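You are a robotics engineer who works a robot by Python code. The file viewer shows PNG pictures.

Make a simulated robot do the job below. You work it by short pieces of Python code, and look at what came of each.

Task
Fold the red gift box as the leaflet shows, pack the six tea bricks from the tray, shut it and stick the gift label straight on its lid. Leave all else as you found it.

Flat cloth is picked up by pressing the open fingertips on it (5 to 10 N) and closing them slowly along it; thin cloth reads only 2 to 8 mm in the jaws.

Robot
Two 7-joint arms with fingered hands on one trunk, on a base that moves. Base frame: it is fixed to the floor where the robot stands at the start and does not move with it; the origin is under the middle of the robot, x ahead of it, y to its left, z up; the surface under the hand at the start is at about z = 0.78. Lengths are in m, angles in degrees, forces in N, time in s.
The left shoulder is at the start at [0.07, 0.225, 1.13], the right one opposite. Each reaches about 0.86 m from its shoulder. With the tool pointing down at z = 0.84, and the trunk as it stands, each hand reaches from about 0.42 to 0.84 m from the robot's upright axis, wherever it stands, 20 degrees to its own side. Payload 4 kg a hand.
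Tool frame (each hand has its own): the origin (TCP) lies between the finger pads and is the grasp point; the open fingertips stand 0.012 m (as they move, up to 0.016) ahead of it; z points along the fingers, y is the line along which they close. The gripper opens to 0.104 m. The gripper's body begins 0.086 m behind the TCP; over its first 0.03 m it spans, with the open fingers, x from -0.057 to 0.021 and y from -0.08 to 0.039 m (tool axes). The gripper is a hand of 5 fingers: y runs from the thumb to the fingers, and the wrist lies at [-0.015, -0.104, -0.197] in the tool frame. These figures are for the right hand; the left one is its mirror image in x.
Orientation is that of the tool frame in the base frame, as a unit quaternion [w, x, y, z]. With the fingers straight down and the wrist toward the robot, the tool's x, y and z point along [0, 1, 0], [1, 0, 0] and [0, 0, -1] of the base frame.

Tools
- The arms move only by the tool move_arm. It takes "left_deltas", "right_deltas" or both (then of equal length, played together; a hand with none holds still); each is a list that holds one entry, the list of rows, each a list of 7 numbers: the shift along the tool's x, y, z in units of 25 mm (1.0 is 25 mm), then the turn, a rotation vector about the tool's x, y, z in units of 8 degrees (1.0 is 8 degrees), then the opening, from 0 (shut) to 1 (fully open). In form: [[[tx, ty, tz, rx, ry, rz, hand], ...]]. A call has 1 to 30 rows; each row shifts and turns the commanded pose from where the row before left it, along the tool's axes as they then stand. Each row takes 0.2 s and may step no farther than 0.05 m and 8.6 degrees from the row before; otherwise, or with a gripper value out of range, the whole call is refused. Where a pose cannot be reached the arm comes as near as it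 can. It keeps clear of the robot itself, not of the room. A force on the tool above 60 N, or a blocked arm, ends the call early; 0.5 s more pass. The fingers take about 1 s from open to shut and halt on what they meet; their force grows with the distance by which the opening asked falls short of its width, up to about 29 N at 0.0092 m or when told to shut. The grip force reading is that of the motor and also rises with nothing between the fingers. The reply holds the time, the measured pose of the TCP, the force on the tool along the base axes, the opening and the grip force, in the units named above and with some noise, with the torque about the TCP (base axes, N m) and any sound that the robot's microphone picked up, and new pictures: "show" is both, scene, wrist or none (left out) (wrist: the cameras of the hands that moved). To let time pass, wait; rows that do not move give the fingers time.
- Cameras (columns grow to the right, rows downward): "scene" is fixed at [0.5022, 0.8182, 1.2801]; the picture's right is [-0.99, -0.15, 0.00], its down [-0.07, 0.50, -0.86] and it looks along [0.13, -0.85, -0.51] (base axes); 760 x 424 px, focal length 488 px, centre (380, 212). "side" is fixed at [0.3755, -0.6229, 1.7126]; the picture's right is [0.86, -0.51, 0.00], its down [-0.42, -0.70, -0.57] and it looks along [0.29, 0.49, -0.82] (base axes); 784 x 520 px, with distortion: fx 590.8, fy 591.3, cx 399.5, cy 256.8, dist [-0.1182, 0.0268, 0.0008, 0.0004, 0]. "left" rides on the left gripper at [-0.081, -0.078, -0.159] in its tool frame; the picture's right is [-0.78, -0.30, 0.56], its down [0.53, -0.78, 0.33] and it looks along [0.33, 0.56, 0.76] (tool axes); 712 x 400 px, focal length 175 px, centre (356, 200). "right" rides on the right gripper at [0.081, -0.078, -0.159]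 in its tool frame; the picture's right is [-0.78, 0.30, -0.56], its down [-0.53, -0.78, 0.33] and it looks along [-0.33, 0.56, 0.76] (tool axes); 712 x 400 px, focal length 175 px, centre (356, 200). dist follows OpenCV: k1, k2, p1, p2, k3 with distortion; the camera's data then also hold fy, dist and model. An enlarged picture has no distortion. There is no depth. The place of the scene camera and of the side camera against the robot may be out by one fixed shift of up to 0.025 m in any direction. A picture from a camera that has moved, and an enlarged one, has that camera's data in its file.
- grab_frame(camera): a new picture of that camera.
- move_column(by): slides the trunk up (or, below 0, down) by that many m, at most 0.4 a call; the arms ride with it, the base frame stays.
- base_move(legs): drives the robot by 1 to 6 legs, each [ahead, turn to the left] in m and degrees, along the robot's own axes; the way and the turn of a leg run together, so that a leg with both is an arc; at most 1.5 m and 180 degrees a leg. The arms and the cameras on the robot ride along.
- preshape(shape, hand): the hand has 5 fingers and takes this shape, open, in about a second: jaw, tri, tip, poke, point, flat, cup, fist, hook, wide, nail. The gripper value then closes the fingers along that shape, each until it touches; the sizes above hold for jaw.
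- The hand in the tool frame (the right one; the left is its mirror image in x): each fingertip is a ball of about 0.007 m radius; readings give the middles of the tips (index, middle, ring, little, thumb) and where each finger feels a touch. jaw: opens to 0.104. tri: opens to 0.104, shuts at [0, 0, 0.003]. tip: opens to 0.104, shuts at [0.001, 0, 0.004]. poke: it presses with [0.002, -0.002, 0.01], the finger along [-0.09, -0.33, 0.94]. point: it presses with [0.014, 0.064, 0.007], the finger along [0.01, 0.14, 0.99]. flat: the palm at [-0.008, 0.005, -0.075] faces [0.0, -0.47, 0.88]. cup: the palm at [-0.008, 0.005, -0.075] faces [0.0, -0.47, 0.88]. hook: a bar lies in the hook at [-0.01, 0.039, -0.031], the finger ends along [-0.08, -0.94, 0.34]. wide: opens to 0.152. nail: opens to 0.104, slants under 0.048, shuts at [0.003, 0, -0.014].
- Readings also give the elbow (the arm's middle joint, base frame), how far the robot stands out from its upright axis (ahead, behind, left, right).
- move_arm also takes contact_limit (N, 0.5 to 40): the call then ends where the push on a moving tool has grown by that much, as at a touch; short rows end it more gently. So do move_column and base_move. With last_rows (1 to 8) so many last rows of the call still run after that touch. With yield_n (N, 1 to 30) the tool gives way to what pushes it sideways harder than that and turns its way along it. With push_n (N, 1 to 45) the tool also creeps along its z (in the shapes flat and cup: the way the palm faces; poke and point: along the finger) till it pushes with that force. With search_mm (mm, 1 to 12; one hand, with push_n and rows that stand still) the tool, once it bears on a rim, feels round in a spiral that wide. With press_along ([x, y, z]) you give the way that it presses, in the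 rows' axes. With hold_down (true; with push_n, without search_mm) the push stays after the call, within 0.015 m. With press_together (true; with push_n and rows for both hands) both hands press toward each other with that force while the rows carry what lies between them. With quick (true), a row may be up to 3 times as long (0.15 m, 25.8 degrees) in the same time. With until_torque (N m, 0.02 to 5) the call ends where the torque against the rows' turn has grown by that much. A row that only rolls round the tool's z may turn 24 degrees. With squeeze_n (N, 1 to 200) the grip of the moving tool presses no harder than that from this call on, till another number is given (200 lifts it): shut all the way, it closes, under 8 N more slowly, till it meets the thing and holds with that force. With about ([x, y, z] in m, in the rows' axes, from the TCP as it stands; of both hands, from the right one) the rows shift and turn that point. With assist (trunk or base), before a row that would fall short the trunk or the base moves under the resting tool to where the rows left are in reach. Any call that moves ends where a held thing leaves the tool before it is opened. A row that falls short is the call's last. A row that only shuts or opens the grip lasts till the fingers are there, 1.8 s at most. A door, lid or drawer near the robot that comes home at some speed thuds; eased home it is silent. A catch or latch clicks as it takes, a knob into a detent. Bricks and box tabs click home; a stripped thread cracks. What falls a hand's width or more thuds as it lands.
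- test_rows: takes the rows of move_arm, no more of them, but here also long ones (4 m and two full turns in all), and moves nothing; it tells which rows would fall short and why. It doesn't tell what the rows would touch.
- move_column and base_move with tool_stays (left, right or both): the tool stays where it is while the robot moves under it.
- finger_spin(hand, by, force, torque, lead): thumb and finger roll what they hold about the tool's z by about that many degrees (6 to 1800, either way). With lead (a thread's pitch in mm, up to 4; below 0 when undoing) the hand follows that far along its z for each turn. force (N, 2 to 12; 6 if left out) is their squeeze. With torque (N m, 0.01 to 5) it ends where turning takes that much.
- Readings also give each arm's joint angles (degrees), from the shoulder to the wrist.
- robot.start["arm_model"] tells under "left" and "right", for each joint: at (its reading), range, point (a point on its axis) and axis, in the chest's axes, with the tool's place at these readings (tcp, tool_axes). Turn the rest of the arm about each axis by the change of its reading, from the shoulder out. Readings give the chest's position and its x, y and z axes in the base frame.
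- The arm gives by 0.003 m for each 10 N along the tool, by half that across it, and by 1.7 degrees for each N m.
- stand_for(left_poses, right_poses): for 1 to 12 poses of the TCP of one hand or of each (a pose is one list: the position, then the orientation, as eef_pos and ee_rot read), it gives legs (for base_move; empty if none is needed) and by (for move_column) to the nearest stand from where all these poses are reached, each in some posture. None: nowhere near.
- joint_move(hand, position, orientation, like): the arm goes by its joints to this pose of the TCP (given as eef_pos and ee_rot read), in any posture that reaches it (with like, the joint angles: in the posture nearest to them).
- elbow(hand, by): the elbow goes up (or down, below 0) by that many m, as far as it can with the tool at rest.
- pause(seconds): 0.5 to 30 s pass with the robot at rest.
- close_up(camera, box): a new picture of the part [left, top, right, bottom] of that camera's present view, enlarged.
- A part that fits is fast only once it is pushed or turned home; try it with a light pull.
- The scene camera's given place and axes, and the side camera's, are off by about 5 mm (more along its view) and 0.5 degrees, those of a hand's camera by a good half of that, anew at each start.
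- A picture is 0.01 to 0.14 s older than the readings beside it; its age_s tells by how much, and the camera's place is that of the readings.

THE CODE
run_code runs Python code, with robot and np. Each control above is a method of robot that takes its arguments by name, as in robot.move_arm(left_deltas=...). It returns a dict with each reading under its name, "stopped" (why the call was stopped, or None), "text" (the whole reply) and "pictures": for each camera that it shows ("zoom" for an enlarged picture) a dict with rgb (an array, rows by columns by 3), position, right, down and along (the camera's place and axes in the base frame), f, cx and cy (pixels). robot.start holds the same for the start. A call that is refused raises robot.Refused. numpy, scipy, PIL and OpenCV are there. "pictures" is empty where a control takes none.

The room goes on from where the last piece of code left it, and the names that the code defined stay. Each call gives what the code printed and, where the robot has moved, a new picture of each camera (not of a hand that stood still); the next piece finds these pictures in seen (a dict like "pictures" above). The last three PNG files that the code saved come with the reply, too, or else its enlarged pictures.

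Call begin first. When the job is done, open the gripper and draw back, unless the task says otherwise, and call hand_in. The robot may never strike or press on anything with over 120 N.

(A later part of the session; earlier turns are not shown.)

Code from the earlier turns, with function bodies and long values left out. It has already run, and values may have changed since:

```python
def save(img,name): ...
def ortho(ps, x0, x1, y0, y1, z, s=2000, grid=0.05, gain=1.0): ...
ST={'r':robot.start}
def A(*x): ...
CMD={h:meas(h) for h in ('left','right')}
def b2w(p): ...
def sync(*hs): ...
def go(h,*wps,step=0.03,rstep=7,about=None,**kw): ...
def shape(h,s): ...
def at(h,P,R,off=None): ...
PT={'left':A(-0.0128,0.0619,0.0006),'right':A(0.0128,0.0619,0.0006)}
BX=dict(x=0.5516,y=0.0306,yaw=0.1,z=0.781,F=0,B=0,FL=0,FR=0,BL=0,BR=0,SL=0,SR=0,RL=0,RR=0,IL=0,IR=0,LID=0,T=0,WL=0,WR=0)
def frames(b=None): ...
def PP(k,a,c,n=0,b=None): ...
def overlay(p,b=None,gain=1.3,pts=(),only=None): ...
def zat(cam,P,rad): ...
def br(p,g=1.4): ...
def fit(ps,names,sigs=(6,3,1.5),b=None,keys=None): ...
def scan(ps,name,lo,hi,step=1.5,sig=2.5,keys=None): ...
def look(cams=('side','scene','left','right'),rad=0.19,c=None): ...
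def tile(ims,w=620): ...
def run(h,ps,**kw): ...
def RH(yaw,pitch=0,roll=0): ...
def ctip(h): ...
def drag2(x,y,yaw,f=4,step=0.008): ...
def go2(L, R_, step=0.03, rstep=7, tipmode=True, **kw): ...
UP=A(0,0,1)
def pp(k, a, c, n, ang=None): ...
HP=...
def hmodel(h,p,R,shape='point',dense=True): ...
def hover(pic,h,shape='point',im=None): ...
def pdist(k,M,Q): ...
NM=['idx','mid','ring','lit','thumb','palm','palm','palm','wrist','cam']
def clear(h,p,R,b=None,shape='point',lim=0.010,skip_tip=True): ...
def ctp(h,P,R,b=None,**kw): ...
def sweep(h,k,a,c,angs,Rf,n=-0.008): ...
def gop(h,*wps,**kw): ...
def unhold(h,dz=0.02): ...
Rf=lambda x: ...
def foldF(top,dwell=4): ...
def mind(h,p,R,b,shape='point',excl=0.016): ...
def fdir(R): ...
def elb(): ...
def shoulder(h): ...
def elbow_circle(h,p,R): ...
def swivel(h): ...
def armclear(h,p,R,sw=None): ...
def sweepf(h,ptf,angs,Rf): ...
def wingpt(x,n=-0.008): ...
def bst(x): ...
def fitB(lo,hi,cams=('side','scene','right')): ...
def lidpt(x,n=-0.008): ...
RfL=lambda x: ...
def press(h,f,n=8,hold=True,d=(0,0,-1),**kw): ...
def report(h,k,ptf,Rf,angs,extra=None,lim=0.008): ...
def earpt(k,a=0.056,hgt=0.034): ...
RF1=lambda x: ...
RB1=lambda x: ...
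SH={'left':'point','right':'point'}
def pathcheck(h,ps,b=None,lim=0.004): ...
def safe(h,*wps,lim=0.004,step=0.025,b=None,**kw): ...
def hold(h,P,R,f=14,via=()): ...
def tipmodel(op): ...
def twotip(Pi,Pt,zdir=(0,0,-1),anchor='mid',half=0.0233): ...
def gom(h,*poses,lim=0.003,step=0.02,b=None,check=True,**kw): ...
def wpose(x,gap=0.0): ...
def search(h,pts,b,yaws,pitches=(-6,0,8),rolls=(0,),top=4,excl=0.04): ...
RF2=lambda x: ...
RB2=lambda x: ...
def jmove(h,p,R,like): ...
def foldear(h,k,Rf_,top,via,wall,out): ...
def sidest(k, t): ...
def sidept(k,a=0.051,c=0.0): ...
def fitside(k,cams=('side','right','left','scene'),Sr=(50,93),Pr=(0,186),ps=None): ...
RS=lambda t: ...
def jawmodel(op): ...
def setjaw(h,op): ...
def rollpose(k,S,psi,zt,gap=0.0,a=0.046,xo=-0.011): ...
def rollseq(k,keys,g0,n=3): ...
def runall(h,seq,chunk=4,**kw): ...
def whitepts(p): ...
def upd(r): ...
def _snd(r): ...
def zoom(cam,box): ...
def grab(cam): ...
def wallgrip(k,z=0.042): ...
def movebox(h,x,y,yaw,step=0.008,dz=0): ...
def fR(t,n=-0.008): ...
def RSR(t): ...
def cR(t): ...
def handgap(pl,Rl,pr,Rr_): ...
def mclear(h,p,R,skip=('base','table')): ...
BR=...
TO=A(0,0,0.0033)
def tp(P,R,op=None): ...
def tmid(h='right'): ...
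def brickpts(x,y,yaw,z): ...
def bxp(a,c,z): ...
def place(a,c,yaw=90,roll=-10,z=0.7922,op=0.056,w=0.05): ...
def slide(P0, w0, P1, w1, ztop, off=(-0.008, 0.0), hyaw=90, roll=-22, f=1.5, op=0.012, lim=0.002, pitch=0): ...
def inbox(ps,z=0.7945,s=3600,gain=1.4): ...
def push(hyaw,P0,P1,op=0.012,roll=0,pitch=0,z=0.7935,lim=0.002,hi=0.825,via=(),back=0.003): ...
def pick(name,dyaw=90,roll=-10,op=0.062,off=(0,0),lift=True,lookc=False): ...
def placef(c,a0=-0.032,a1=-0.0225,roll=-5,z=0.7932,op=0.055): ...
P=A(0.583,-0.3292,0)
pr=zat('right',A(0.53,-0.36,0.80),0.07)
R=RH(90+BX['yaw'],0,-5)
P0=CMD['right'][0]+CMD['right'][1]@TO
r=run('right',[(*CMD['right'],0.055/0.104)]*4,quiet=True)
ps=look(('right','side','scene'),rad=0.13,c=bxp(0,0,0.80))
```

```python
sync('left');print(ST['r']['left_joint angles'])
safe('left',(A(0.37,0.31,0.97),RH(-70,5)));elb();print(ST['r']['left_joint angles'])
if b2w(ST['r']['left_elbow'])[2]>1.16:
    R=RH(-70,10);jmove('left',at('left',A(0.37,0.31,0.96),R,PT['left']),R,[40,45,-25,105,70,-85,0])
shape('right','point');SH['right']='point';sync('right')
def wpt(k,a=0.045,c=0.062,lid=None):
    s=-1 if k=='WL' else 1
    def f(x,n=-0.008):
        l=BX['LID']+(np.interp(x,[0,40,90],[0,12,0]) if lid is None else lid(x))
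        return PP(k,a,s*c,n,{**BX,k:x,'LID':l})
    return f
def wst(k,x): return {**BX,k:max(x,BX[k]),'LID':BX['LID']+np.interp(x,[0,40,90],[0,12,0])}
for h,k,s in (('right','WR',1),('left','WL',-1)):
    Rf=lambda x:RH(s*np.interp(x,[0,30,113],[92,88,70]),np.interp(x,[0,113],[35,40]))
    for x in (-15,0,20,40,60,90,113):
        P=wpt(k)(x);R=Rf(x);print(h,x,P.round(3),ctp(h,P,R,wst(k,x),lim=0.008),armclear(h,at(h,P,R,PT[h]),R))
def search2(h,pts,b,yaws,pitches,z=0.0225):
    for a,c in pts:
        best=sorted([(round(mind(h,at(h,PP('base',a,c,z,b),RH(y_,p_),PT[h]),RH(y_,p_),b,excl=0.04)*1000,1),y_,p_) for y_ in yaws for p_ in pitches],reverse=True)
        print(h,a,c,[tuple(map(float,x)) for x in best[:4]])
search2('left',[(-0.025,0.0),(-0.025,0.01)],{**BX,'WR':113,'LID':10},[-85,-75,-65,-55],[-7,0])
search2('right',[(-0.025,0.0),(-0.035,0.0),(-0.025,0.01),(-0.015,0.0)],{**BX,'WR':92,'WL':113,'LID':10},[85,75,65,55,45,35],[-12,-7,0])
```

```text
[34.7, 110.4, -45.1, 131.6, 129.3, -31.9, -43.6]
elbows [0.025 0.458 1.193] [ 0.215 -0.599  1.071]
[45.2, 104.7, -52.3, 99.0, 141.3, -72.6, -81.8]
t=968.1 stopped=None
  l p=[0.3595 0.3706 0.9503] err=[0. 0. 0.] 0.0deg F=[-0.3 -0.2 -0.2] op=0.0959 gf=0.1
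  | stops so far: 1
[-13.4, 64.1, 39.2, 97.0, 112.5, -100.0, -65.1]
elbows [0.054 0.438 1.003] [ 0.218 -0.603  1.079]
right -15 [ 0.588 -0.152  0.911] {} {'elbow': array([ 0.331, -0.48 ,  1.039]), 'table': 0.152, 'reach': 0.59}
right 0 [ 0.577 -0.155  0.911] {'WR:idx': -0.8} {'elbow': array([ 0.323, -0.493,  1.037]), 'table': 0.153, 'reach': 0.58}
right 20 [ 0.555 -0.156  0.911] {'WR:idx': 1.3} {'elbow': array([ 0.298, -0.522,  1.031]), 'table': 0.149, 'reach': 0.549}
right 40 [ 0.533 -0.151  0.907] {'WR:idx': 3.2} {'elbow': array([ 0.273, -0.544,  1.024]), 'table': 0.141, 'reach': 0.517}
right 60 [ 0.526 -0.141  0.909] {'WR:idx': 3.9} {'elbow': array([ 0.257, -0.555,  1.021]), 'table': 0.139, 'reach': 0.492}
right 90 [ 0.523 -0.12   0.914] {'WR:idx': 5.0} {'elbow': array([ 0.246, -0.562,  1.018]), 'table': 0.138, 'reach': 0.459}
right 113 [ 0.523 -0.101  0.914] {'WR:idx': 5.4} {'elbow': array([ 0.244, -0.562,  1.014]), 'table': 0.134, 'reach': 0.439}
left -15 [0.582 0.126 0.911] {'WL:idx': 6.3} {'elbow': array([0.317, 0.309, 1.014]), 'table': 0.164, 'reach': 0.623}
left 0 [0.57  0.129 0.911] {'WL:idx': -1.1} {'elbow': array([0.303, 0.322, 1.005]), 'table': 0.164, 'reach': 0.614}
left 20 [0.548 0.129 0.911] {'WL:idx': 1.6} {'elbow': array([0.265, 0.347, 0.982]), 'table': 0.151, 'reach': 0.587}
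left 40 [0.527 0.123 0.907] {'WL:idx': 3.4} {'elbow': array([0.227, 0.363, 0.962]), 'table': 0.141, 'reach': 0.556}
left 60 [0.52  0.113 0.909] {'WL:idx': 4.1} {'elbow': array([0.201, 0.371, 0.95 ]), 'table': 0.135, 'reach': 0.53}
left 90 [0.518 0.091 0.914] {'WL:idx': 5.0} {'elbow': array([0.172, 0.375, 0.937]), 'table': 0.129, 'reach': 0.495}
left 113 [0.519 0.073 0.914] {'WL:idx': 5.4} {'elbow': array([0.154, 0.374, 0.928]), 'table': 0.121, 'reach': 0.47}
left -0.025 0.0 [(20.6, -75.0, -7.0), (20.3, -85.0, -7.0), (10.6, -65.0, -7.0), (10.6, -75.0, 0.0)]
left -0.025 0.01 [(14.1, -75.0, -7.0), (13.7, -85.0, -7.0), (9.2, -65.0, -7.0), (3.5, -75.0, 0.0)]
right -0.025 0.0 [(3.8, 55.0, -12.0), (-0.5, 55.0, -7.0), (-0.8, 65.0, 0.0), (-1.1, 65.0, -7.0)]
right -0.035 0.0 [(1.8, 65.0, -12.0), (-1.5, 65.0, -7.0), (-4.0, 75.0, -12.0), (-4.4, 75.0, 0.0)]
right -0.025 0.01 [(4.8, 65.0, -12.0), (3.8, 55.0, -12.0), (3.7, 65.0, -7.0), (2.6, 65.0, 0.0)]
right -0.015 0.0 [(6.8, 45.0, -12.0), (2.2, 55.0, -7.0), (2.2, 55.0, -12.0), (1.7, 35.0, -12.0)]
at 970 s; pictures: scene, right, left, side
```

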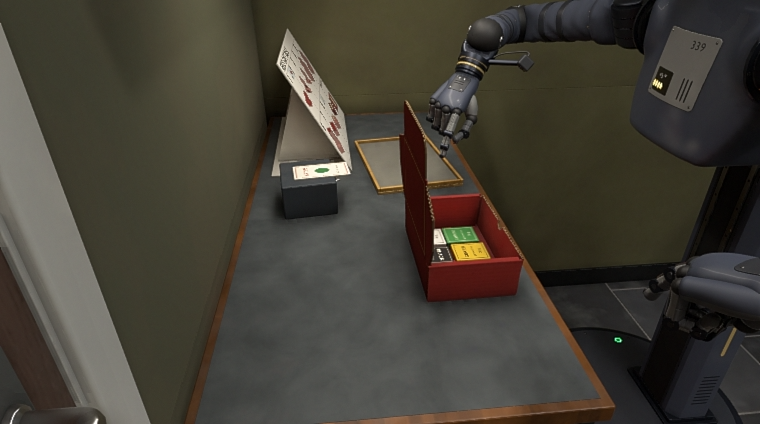

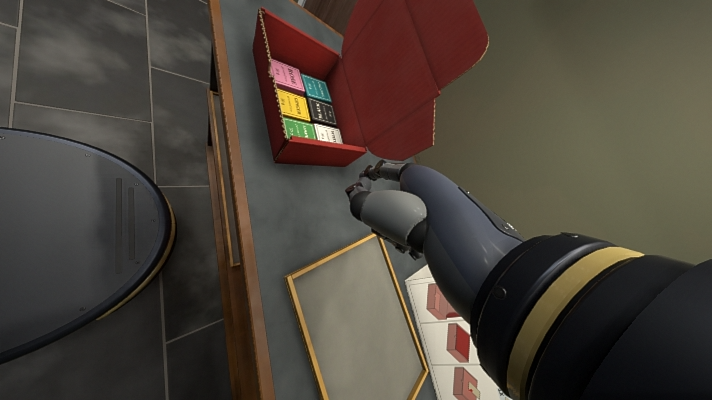

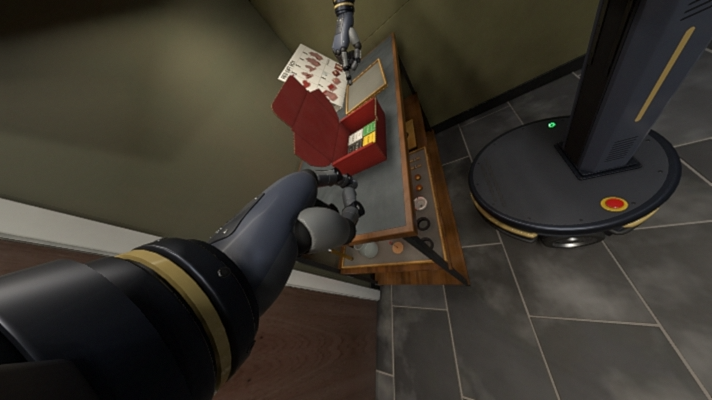

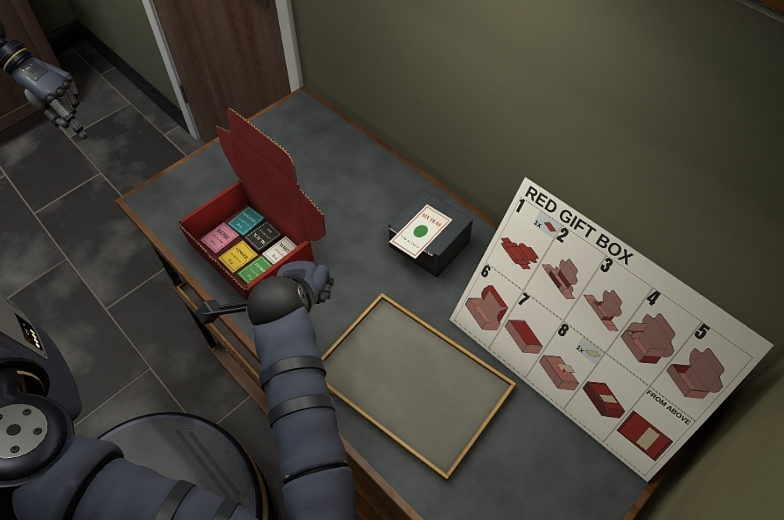

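```python
search2('right',[(0.03,0.015),(0.035,0.015),(0.025,0.015),(0.03,0.005)],{**BX,'WR':92,'WL':113,'LID':12},[-10,0,10,20,30],[-12,-6,0,6])
r=upd(robot.pause(seconds=1));print(r['right_fingertips'],r['left_fingertips'],r['right_shape'])
RL_=RH(-78,-7);P=PP('base',-0.025,-0.002,0.0215)
hold('left',P,RL_,11,via=[(A(0.40,0.15,0.94),RL_),(P+0.11*UP,RL_)])
print(ST['r']['left_joint angles'])
```

```text
right 0.03 0.015 [(31.9, -10.0, -12.0), (31.7, 0.0, -12.0), (27.6, 10.0, -12.0), (24.9, 20.0, -6.0)]
right 0.035 0.015 [(27.2, -10.0, -6.0), (26.9, 10.0, -6.0), (26.9, -10.0, -12.0), (26.8, 0.0, -12.0)]
right 0.025 0.015 [(29.6, -10.0, -12.0), (29.0, 10.0, -12.0), (28.5, 0.0, -12.0), (26.4, 20.0, -12.0)]
right 0.03 0.005 [(31.9, -10.0, -12.0), (28.2, 0.0, -12.0), (24.2, 10.0, -12.0), (23.2, -10.0, -6.0)]
[[0.0144, 0.0632, 0.0002], [-0.0097, -0.0078, -0.0564], [-0.0254, -0.0098, -0.0627], [-0.0369, -0.0105, -0.0669], [0.0174, 0.0309, -0.0268]] [[-0.0144, 0.0615, 0.0004], [0.0098, -0.0066, -0.0565], [0.0256, -0.0095, -0.0631], [0.0371, -0.0104, -0.0669], [-0.0182, 0.0314, -0.0275]] point
  new keys {'left hand out of reach, approached as far as the arm can': 'row 12 (row 12: joint 1, 2 at its end (1 is at the shoulder); short by 0.0 m and 0.0 degrees)'}
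hold left [ 0.4634 -0.0187  0.8008] [-0.2  3.3 10.2]
elbows [0.326 0.317 1.222] [ 0.219 -0.602  1.08 ]
[-68.0, 144.0, 36.4, 106.5, 128.8, -20.4, -44.8]
at 978 s; pictures: scene, left, side
```

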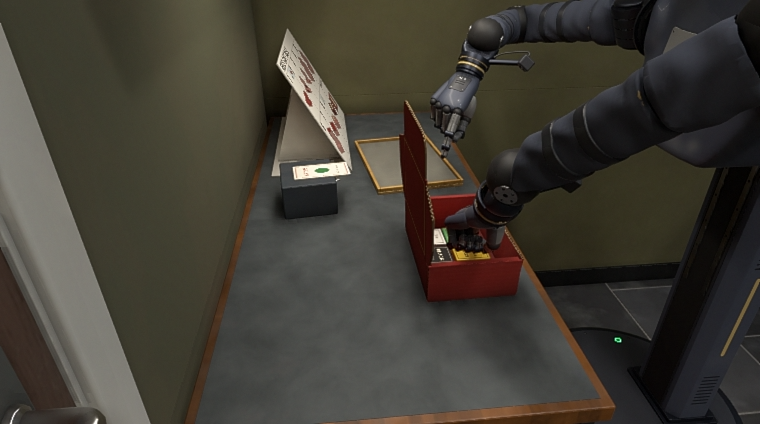

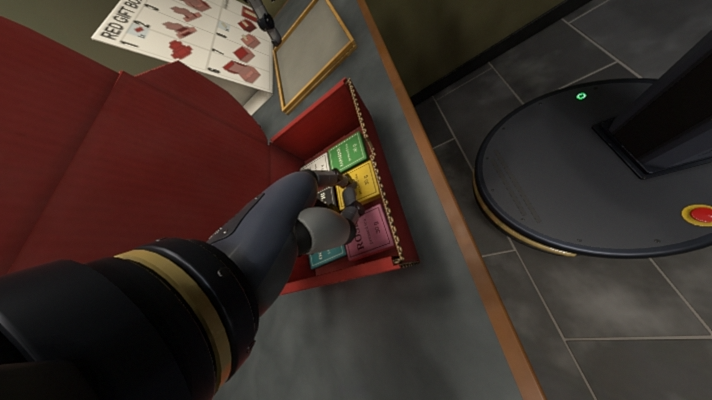

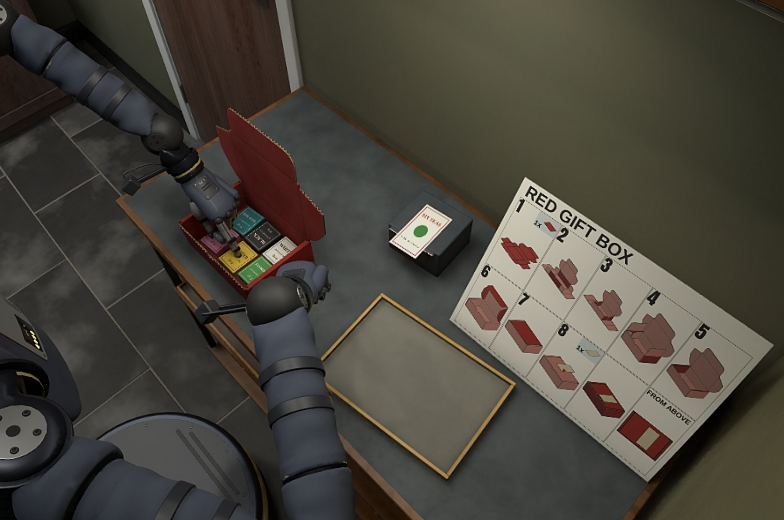

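```python
_clear0=clear
OBS={'disp':True}
def boxd(H,lo,hi):
    return np.linalg.norm(np.maximum(np.maximum(A(*lo)-H[:,:3],H[:,:3]-A(*hi)),0),axis=1)-H[:,3]
def clear(h,p,R,b=None,shape='point',lim=0.010,skip_tip=True):
    out=_clear0(h,p,R,b,shape,lim,skip_tip);H=hmodel(h,p,R,shape)
    D={}
    if OBS['disp']: D['disp']=boxd(H,(0.66,-0.31,0.78),(0.83,-0.17,0.866))
    dl=np.maximum((0.655+0.30*(H[:,2]-0.78)-H[:,0])*0.95,0);D['leaflet']=np.sqrt(dl**2+np.maximum(H[:,1]+0.38,0)**2)-H[:,3]
    for k,d in D.items():
        if d.min()<lim: out[k+':'+NM[int(H[d.argmin(),4])]]=round(d.min()*1000,1).item()
    return out
def RW_(s): return lambda x:RH(s*np.interp(x,[0,30,113],[92,88,70]),np.interp(x,[0,113],[35,40]))
f=wpt('WR');Rf=RW_(1)
safe('right',(A(0.49,-0.235,0.93),RH(80,30)),(A(0.585,-0.215,0.925),Rf(0)),(f(-15),))
r=run('right',sweepf('right',f,list(np.arange(-10,61,5)),Rf))
ps=look(('side','scene','left','right'),rad=0.13,c=PP('LID',0.06,-0.08))
for _ in range(2): scan(ps,'LID',-5,30,keys=['LID','T']);scan(ps,'WR',20,90)
fit(ps,['x','y','yaw','LID','WR','B'],sigs=(2.5,1.5))
save(tile([overlay(p) for p in ps],w=780),'a.png')
```

```text
t=985.3 stopped=None
  r p=[ 0.5311 -0.194   0.8712] err=[-0.2 -2.2 -0.4] 0.5deg F=[ 1.8 -2.2 -0.5] op=0.0001 gf=0.1
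  | left_still pressing with: 11
  | left_touch: [[-0.0144, 0.0677, 0.005], -, -, -, -]
  | right_touch: [[0.02, 0.068, 0.0046], -, -, -, -]
  | right joints allow a turn about the tool's z of: [40.0, -120.0]
  | stops so far: 1
{'x': 0.4882, 'y': -0.0163, 'yaw': 1.1, 'LID': 6.2, 'WR': 57.7, 'B': 92.8}
at 986 s; pictures: scene, right, left, side, a.png
```

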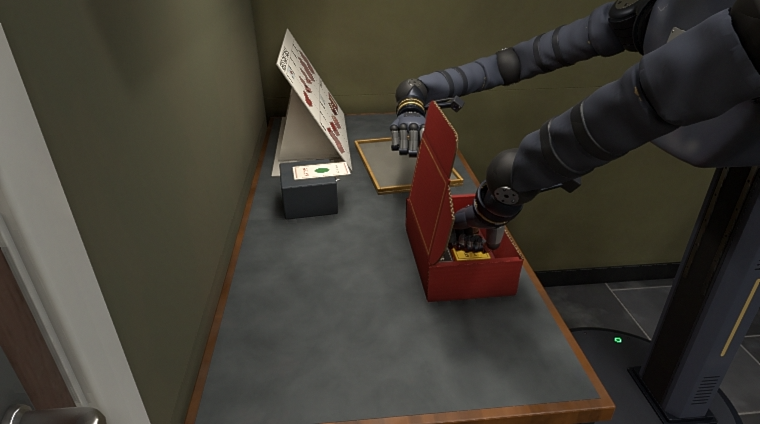

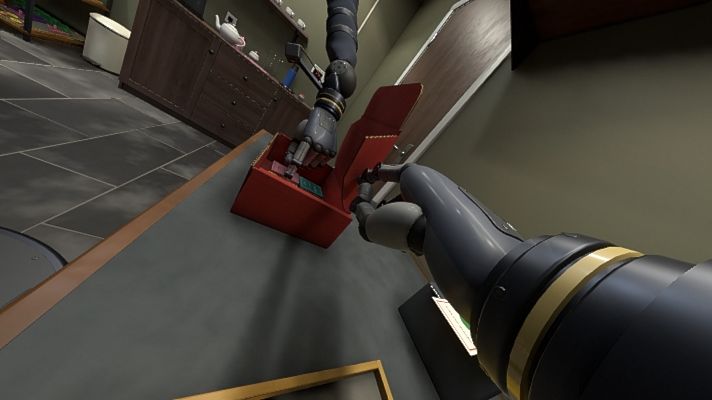

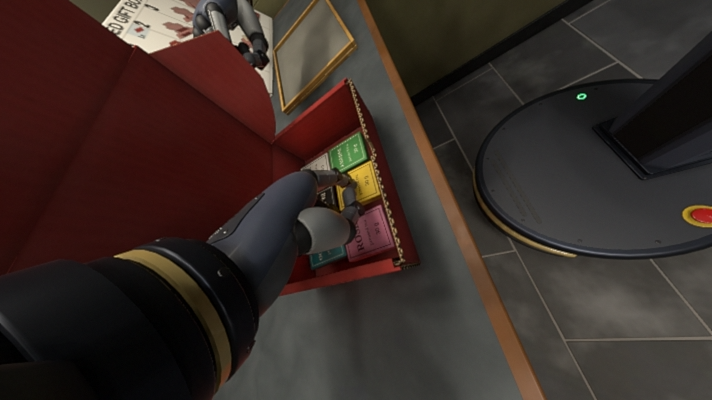

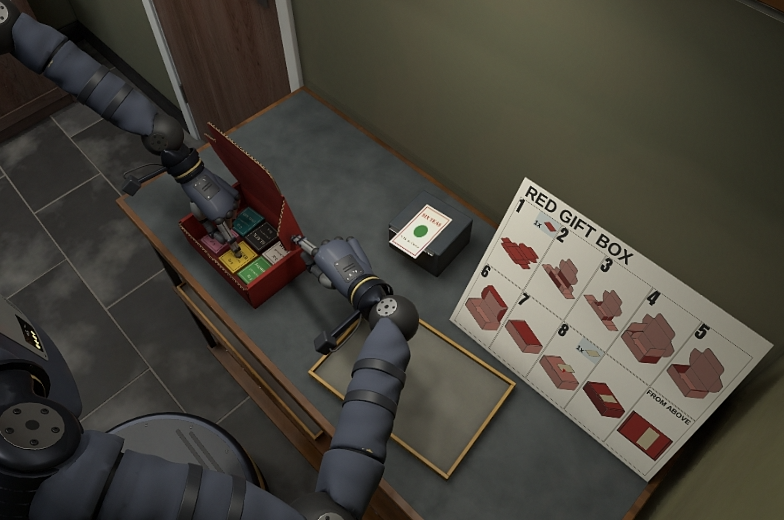

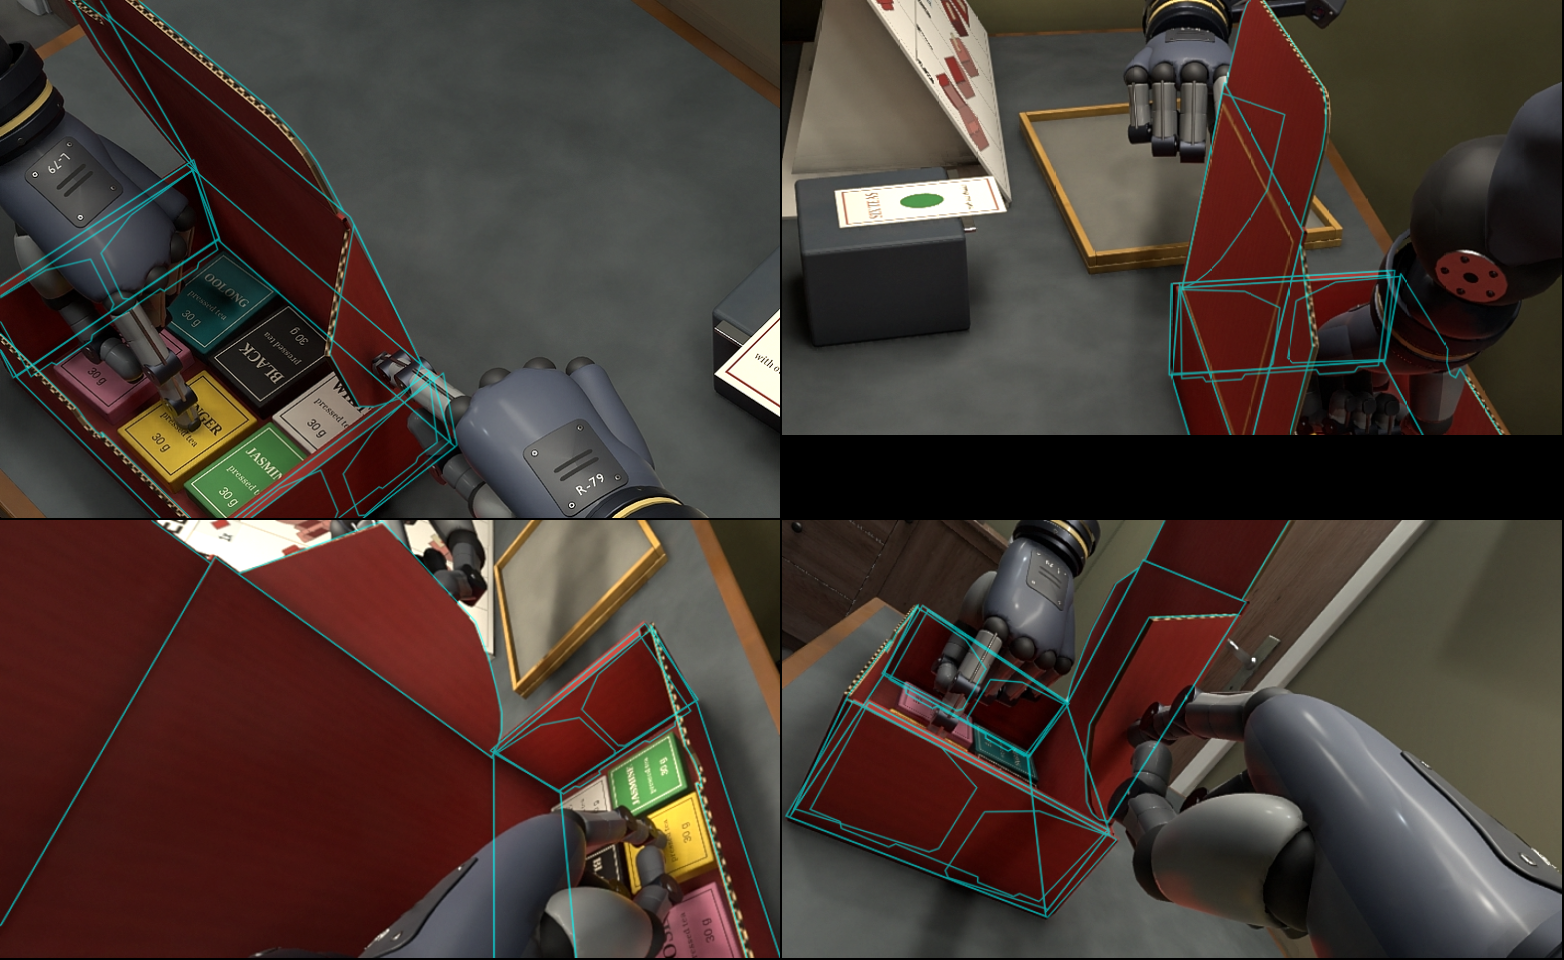

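```python
BX.update(B=88.3,LID=-0.8)
r=run('right',sweepf('right',f,list(np.arange(65,111,5))+[112],Rf))
def fitwing(k,lo,hi,cams=('side','left','right','scene')):
    ps=look(cams,rad=0.12,c=PP('LID',0.07,-0.08 if k=='WR' else 0.08))
    for _ in range(2): scan(ps,'LID',-15,30,keys=['LID','T']);scan(ps,k,lo,hi)
    fit(ps,['x','y','yaw','LID',k,'B'],sigs=(2.5,1.5));return ps
ps=fitwing('WR',85,130)
save(tile([overlay(p) for p in ps],w=780),'a.png')
```

```text
t=988.2 stopped=None
  r p=[ 0.5159 -0.1526  0.8737] err=[-1.4  0.4 -0.7] 0.3deg F=[-0.6 -1.9  1. ] op=0.0001 gf=0.0
  | left_still pressing with: 11
  | left_touch: [[-0.0137, 0.0683, 0.0048], -, -, -, -]
  | right_touch: [[0.0113, 0.0691, 0.0054], -, -, -, -]
  | right joints allow a turn about the tool's z of: [20.0, -150.0]
  | stops so far: 1
{'x': 0.4878, 'y': -0.0167, 'yaw': 1.6, 'LID': 0.3, 'WR': 120.8, 'B': 92.2}
at 988 s; pictures: scene, right, left, side, a.png
```

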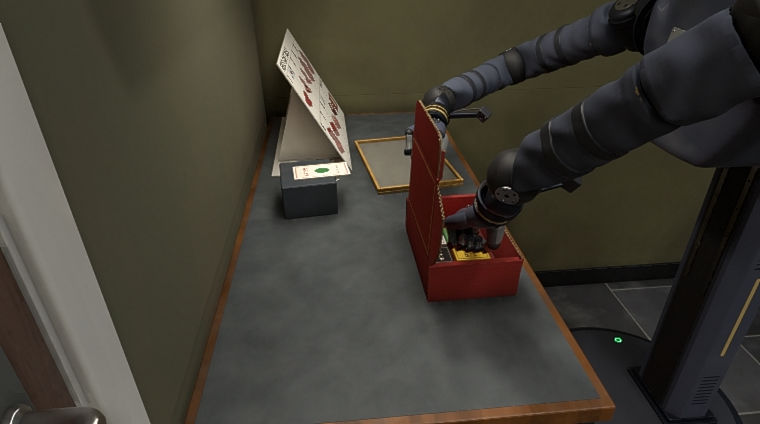

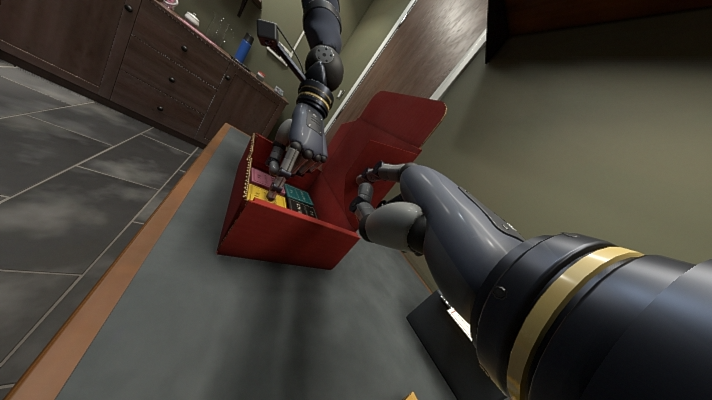

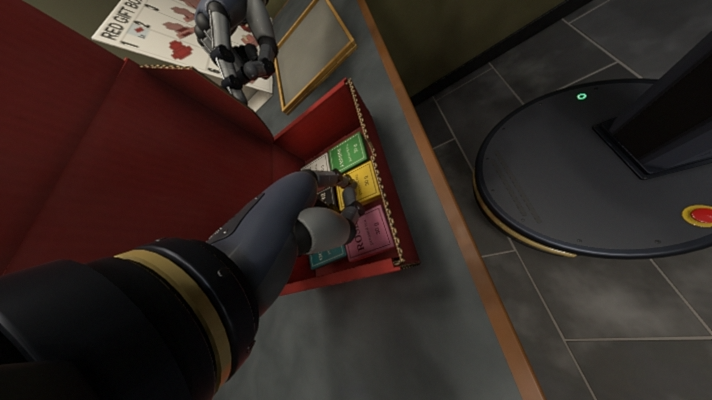

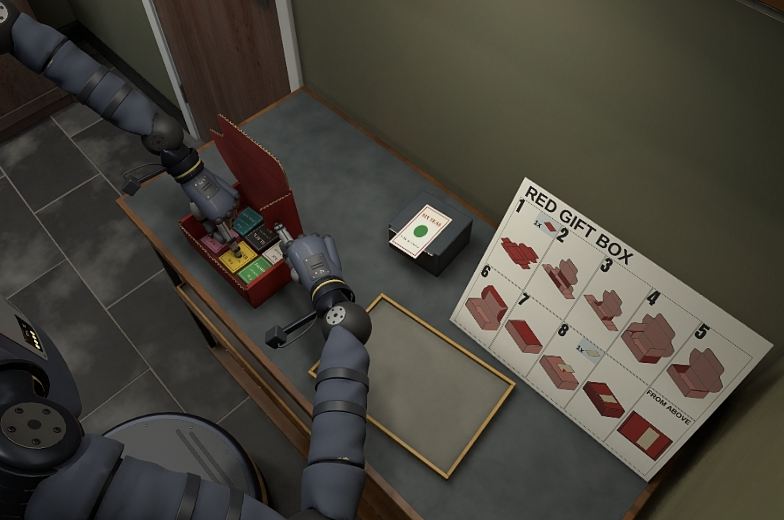

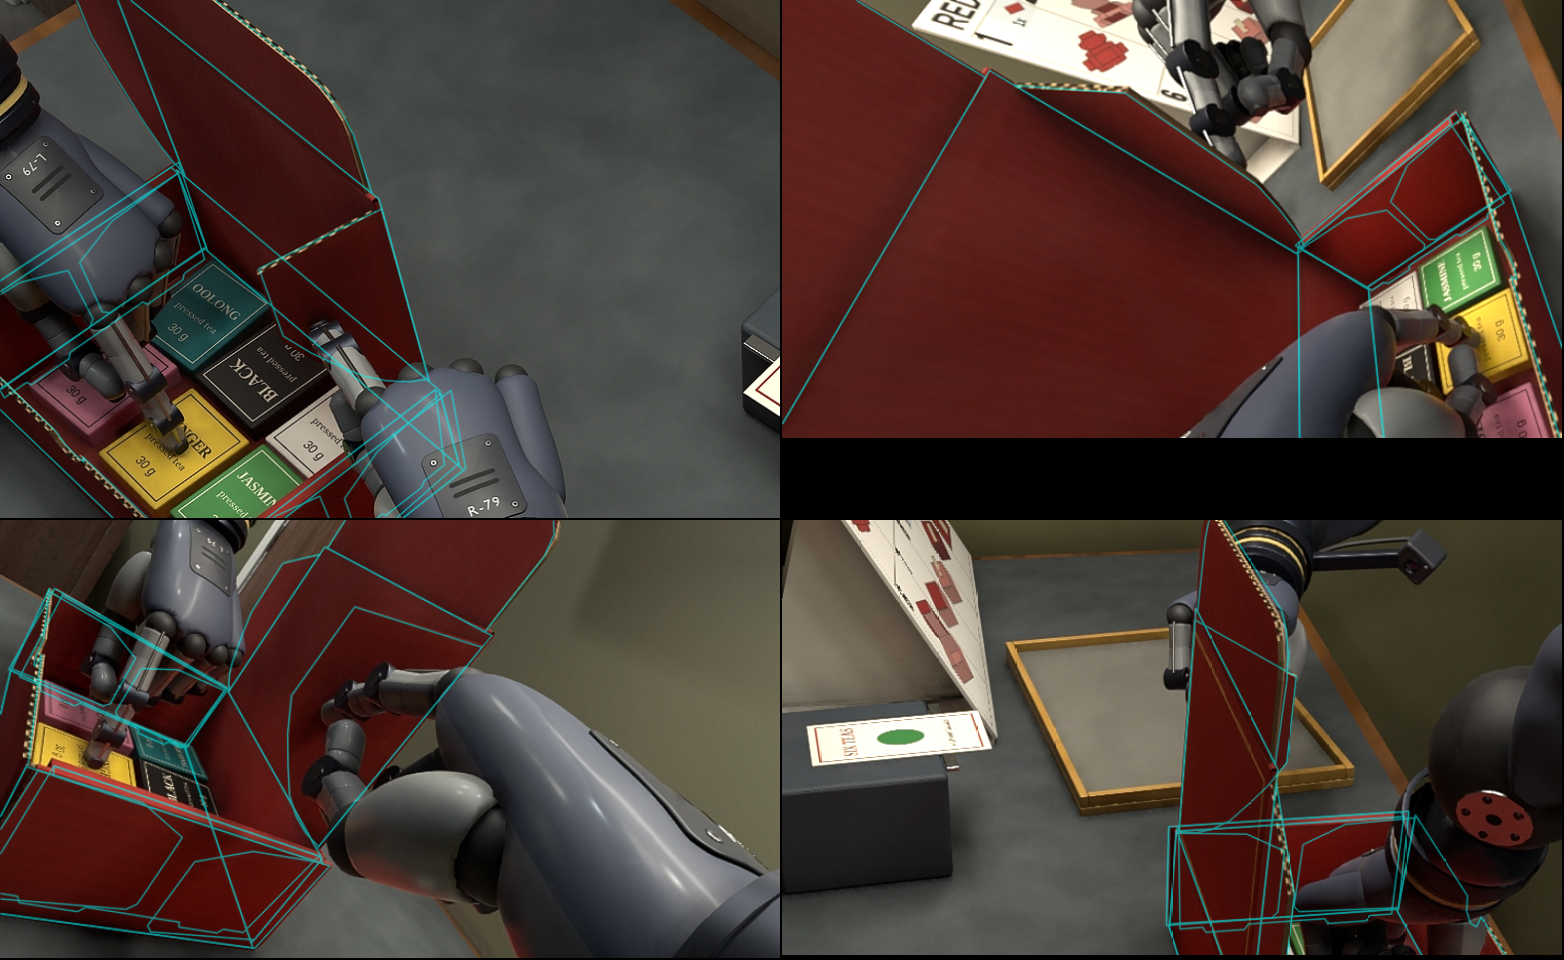

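```python
p0,R_=CMD['right'];nrm=frames({**BX,'WR':117})['WR'][:3,2]
go('right',(p0-0.0045*nrm,R_),quiet=True)
r=upd(robot.pause(seconds=10.5))
ps=fitwing('WR',100,125)
go('right',(p0-0.045*nrm+A(0,-0.01,0),R_),step=0.008,quiet=True)
r=upd(robot.pause(seconds=1.5))
ps=fitwing('WR',70,110)
save(tile([overlay(p) for p in ps],w=780),'a.png')
```

```text
{'x': 0.488, 'y': -0.0163, 'yaw': 1.1, 'LID': -2.1, 'WR': 114.4, 'B': 91.7}
{'x': 0.4873, 'y': -0.0164, 'yaw': 1.4, 'LID': -1.6, 'WR': 86.4, 'B': 91.5}
at 1003 s; pictures: scene, right, side, a.png
```

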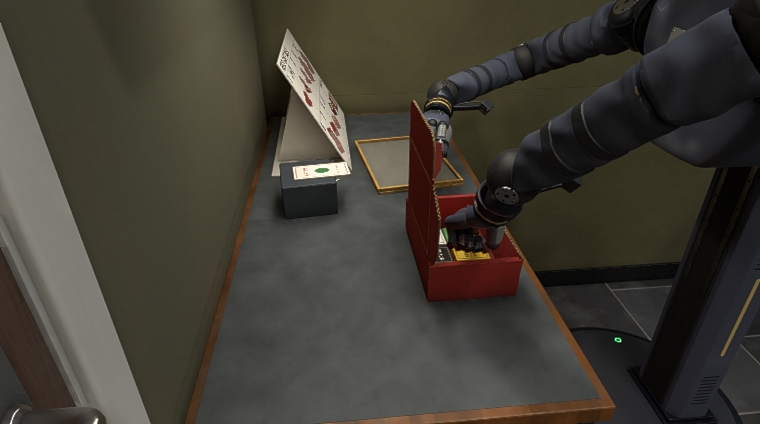

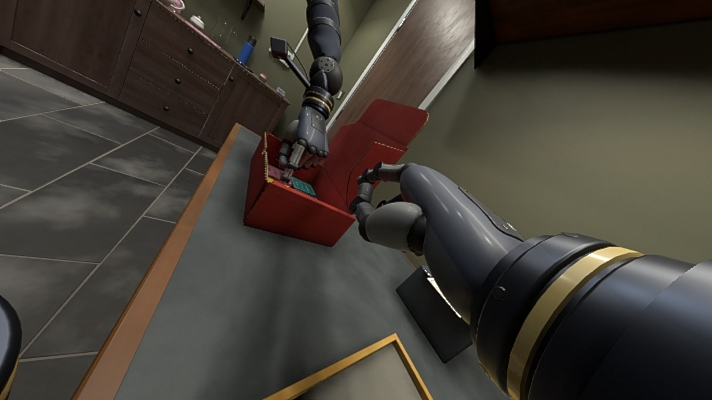

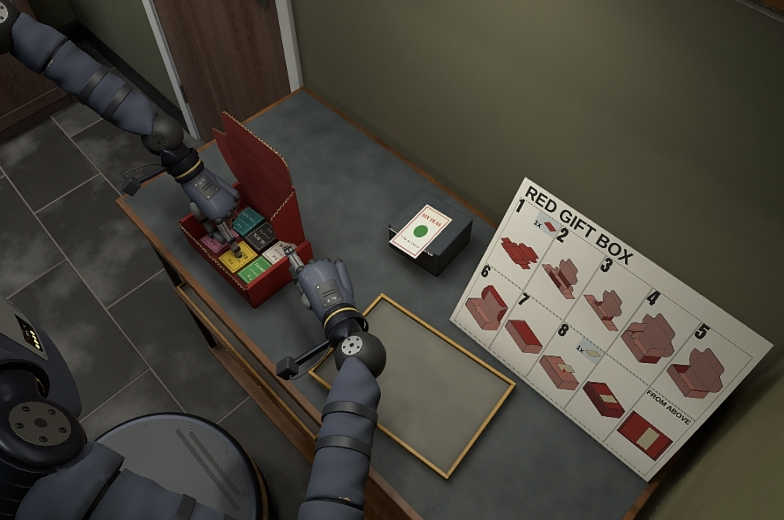

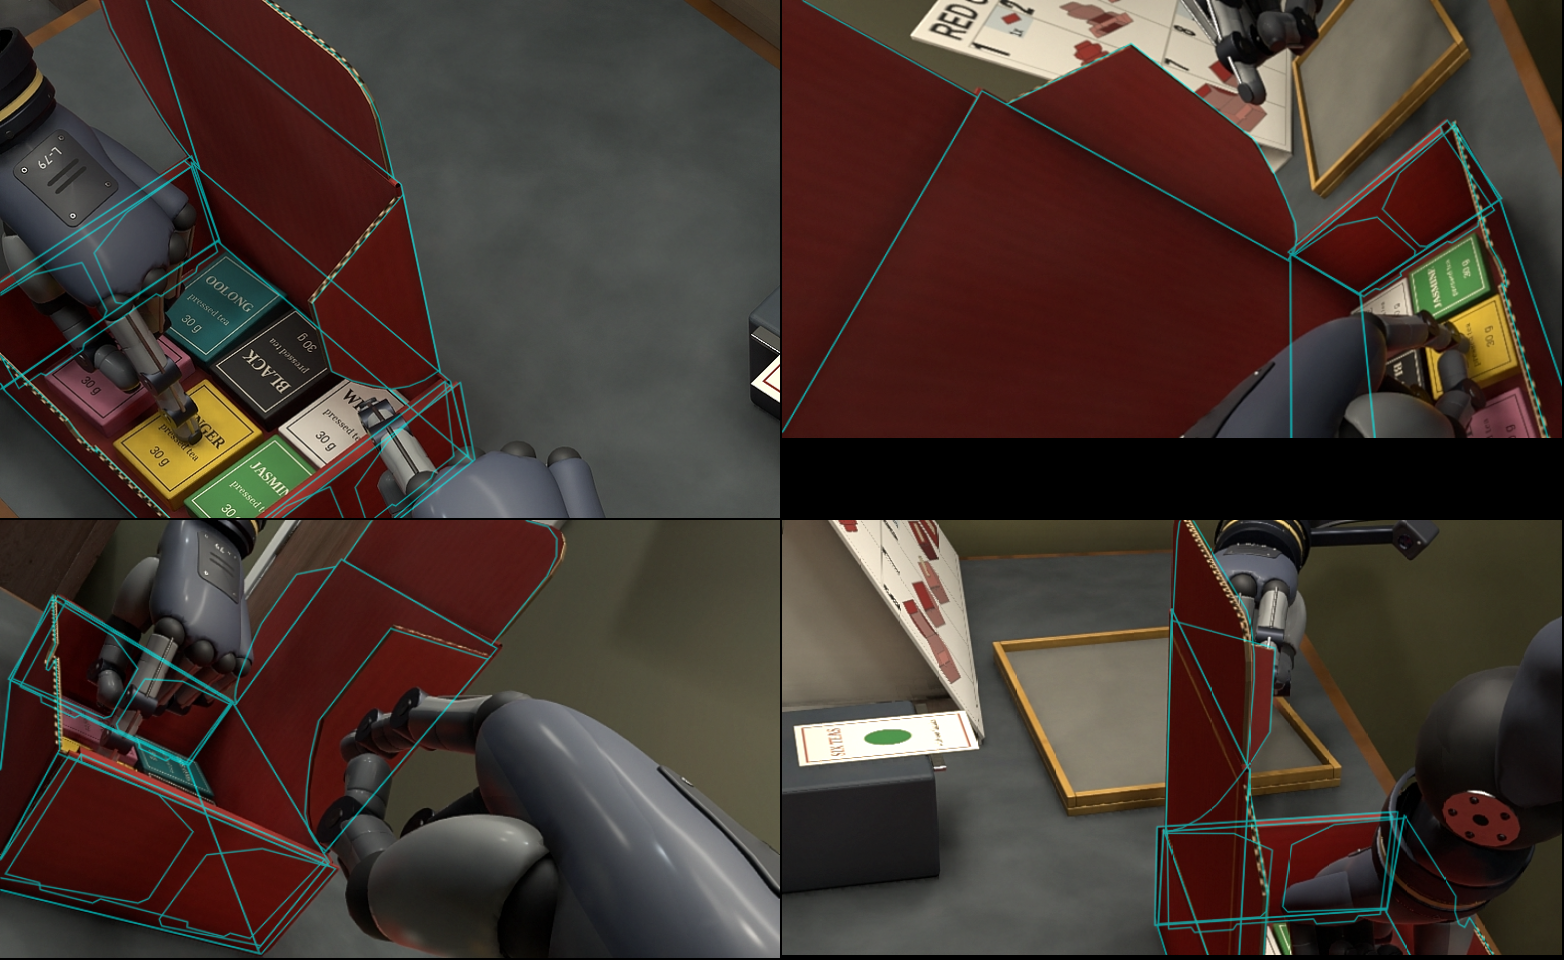

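```python
go('right',(p0-0.002*nrm,R_),step=0.008,quiet=True)
r=upd(robot.pause(seconds=5))
ps=fitwing('WR',100,125)
go('right',(p0-0.045*nrm+A(0,-0.01,0),R_),step=0.008,quiet=True)
r=upd(robot.pause(seconds=1.5))
ps=fitwing('WR',70,110)
save(tile([overlay(p) for p in ps[:2]],w=780),'a.png')
```

```text
{'x': 0.4878, 'y': -0.0163, 'yaw': 1.1, 'LID': -2.7, 'WR': 115.2, 'B': 91.4}
{'x': 0.4876, 'y': -0.0166, 'yaw': 1.5, 'LID': -2.0, 'WR': 87.6, 'B': 91.7}
at 1013 s; pictures: scene, left, side, a.png
```

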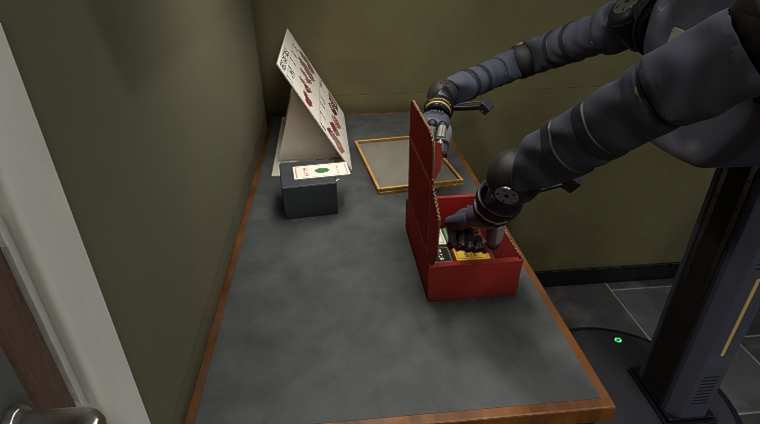

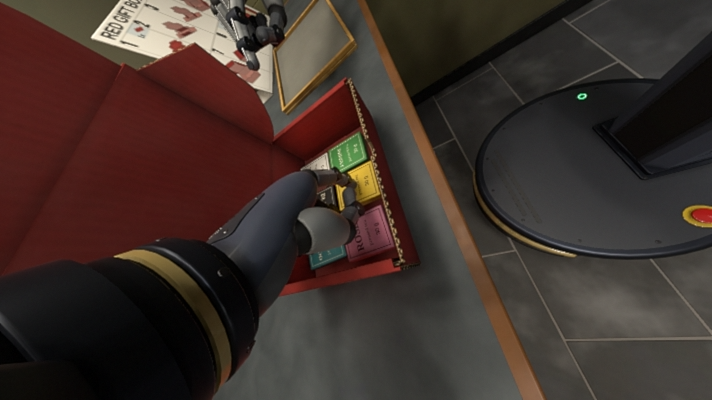

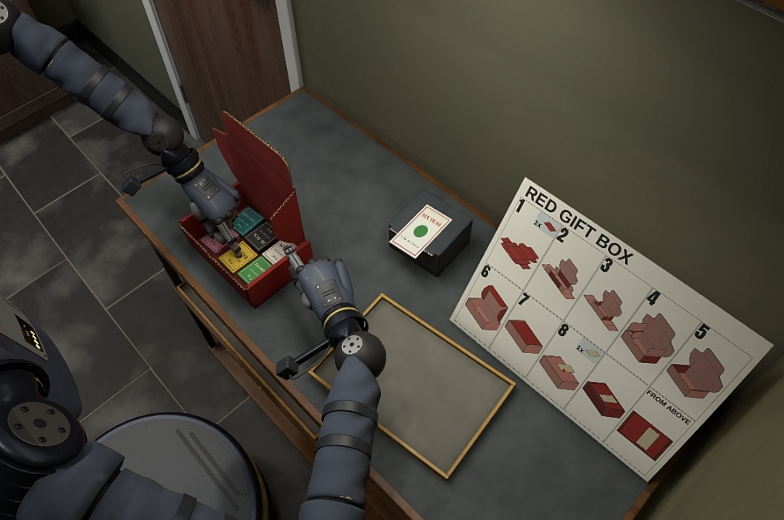

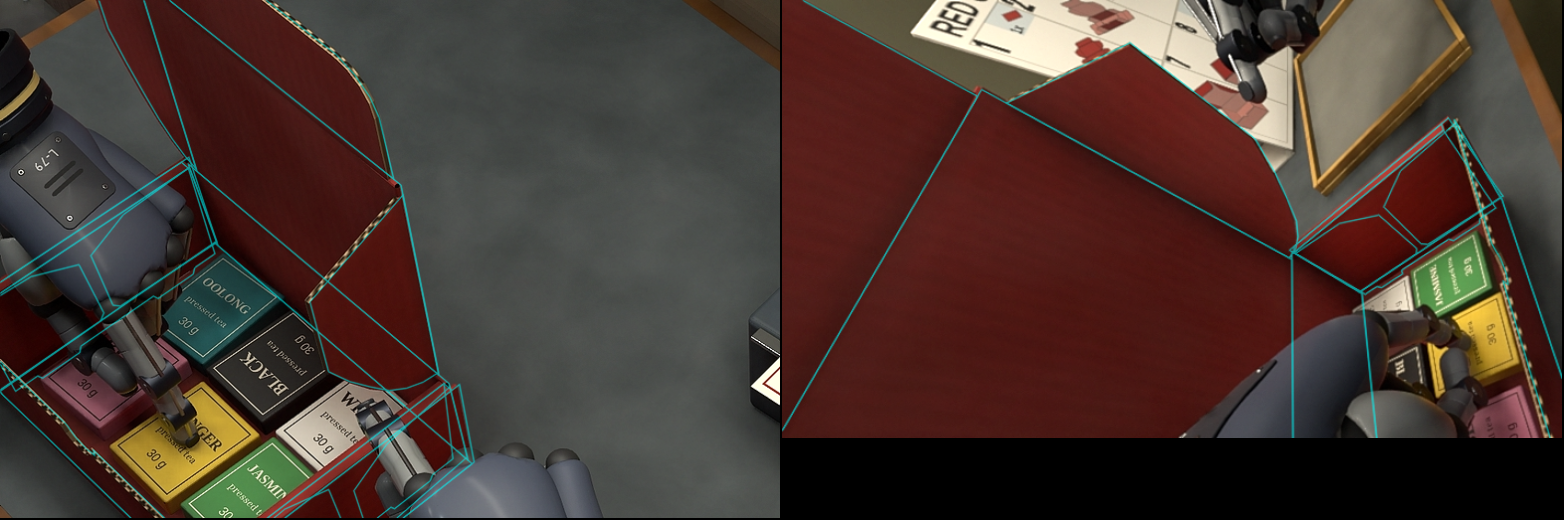

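```python
go('right',(p0+0.0015*nrm,R_),step=0.008,quiet=True)
r=upd(robot.pause(seconds=6))
ps=fitwing('WR',100,128)
go('right',(p0-0.045*nrm+A(0,-0.01,0),R_),step=0.008,quiet=True)
r=upd(robot.pause(seconds=1.5))
ps=fitwing('WR',70,110)
safe('right',(A(0.47,-0.20,0.93),RH(60,25)))
unhold('left',0.02)
safe('left',(ctip('left')+0.10*UP,),(A(0.42,0.18,0.94),RH(-70,5)),(A(0.42,0.30,0.95),RH(-60,20)));elb();print(ST['r']['left_joint angles'])
```

```text
{'x': 0.4878, 'y': -0.0162, 'yaw': 1.5, 'LID': -3.0, 'WR': 120.3, 'B': 91.5}
{'x': 0.488, 'y': -0.0162, 'yaw': 1.5, 'LID': -2.5, 'WR': 92.2, 'B': 91.8}
elbows [0.032 0.448 1.034] [ 0.149 -0.627  1.081]
[-28.3, 69.3, 38.3, 94.8, 125.5, -77.1, -70.1]
at 1030 s; pictures: scene, right, left, side, 1286_zoom.png, 1288_zoom.png, 1289_zoom.png
```

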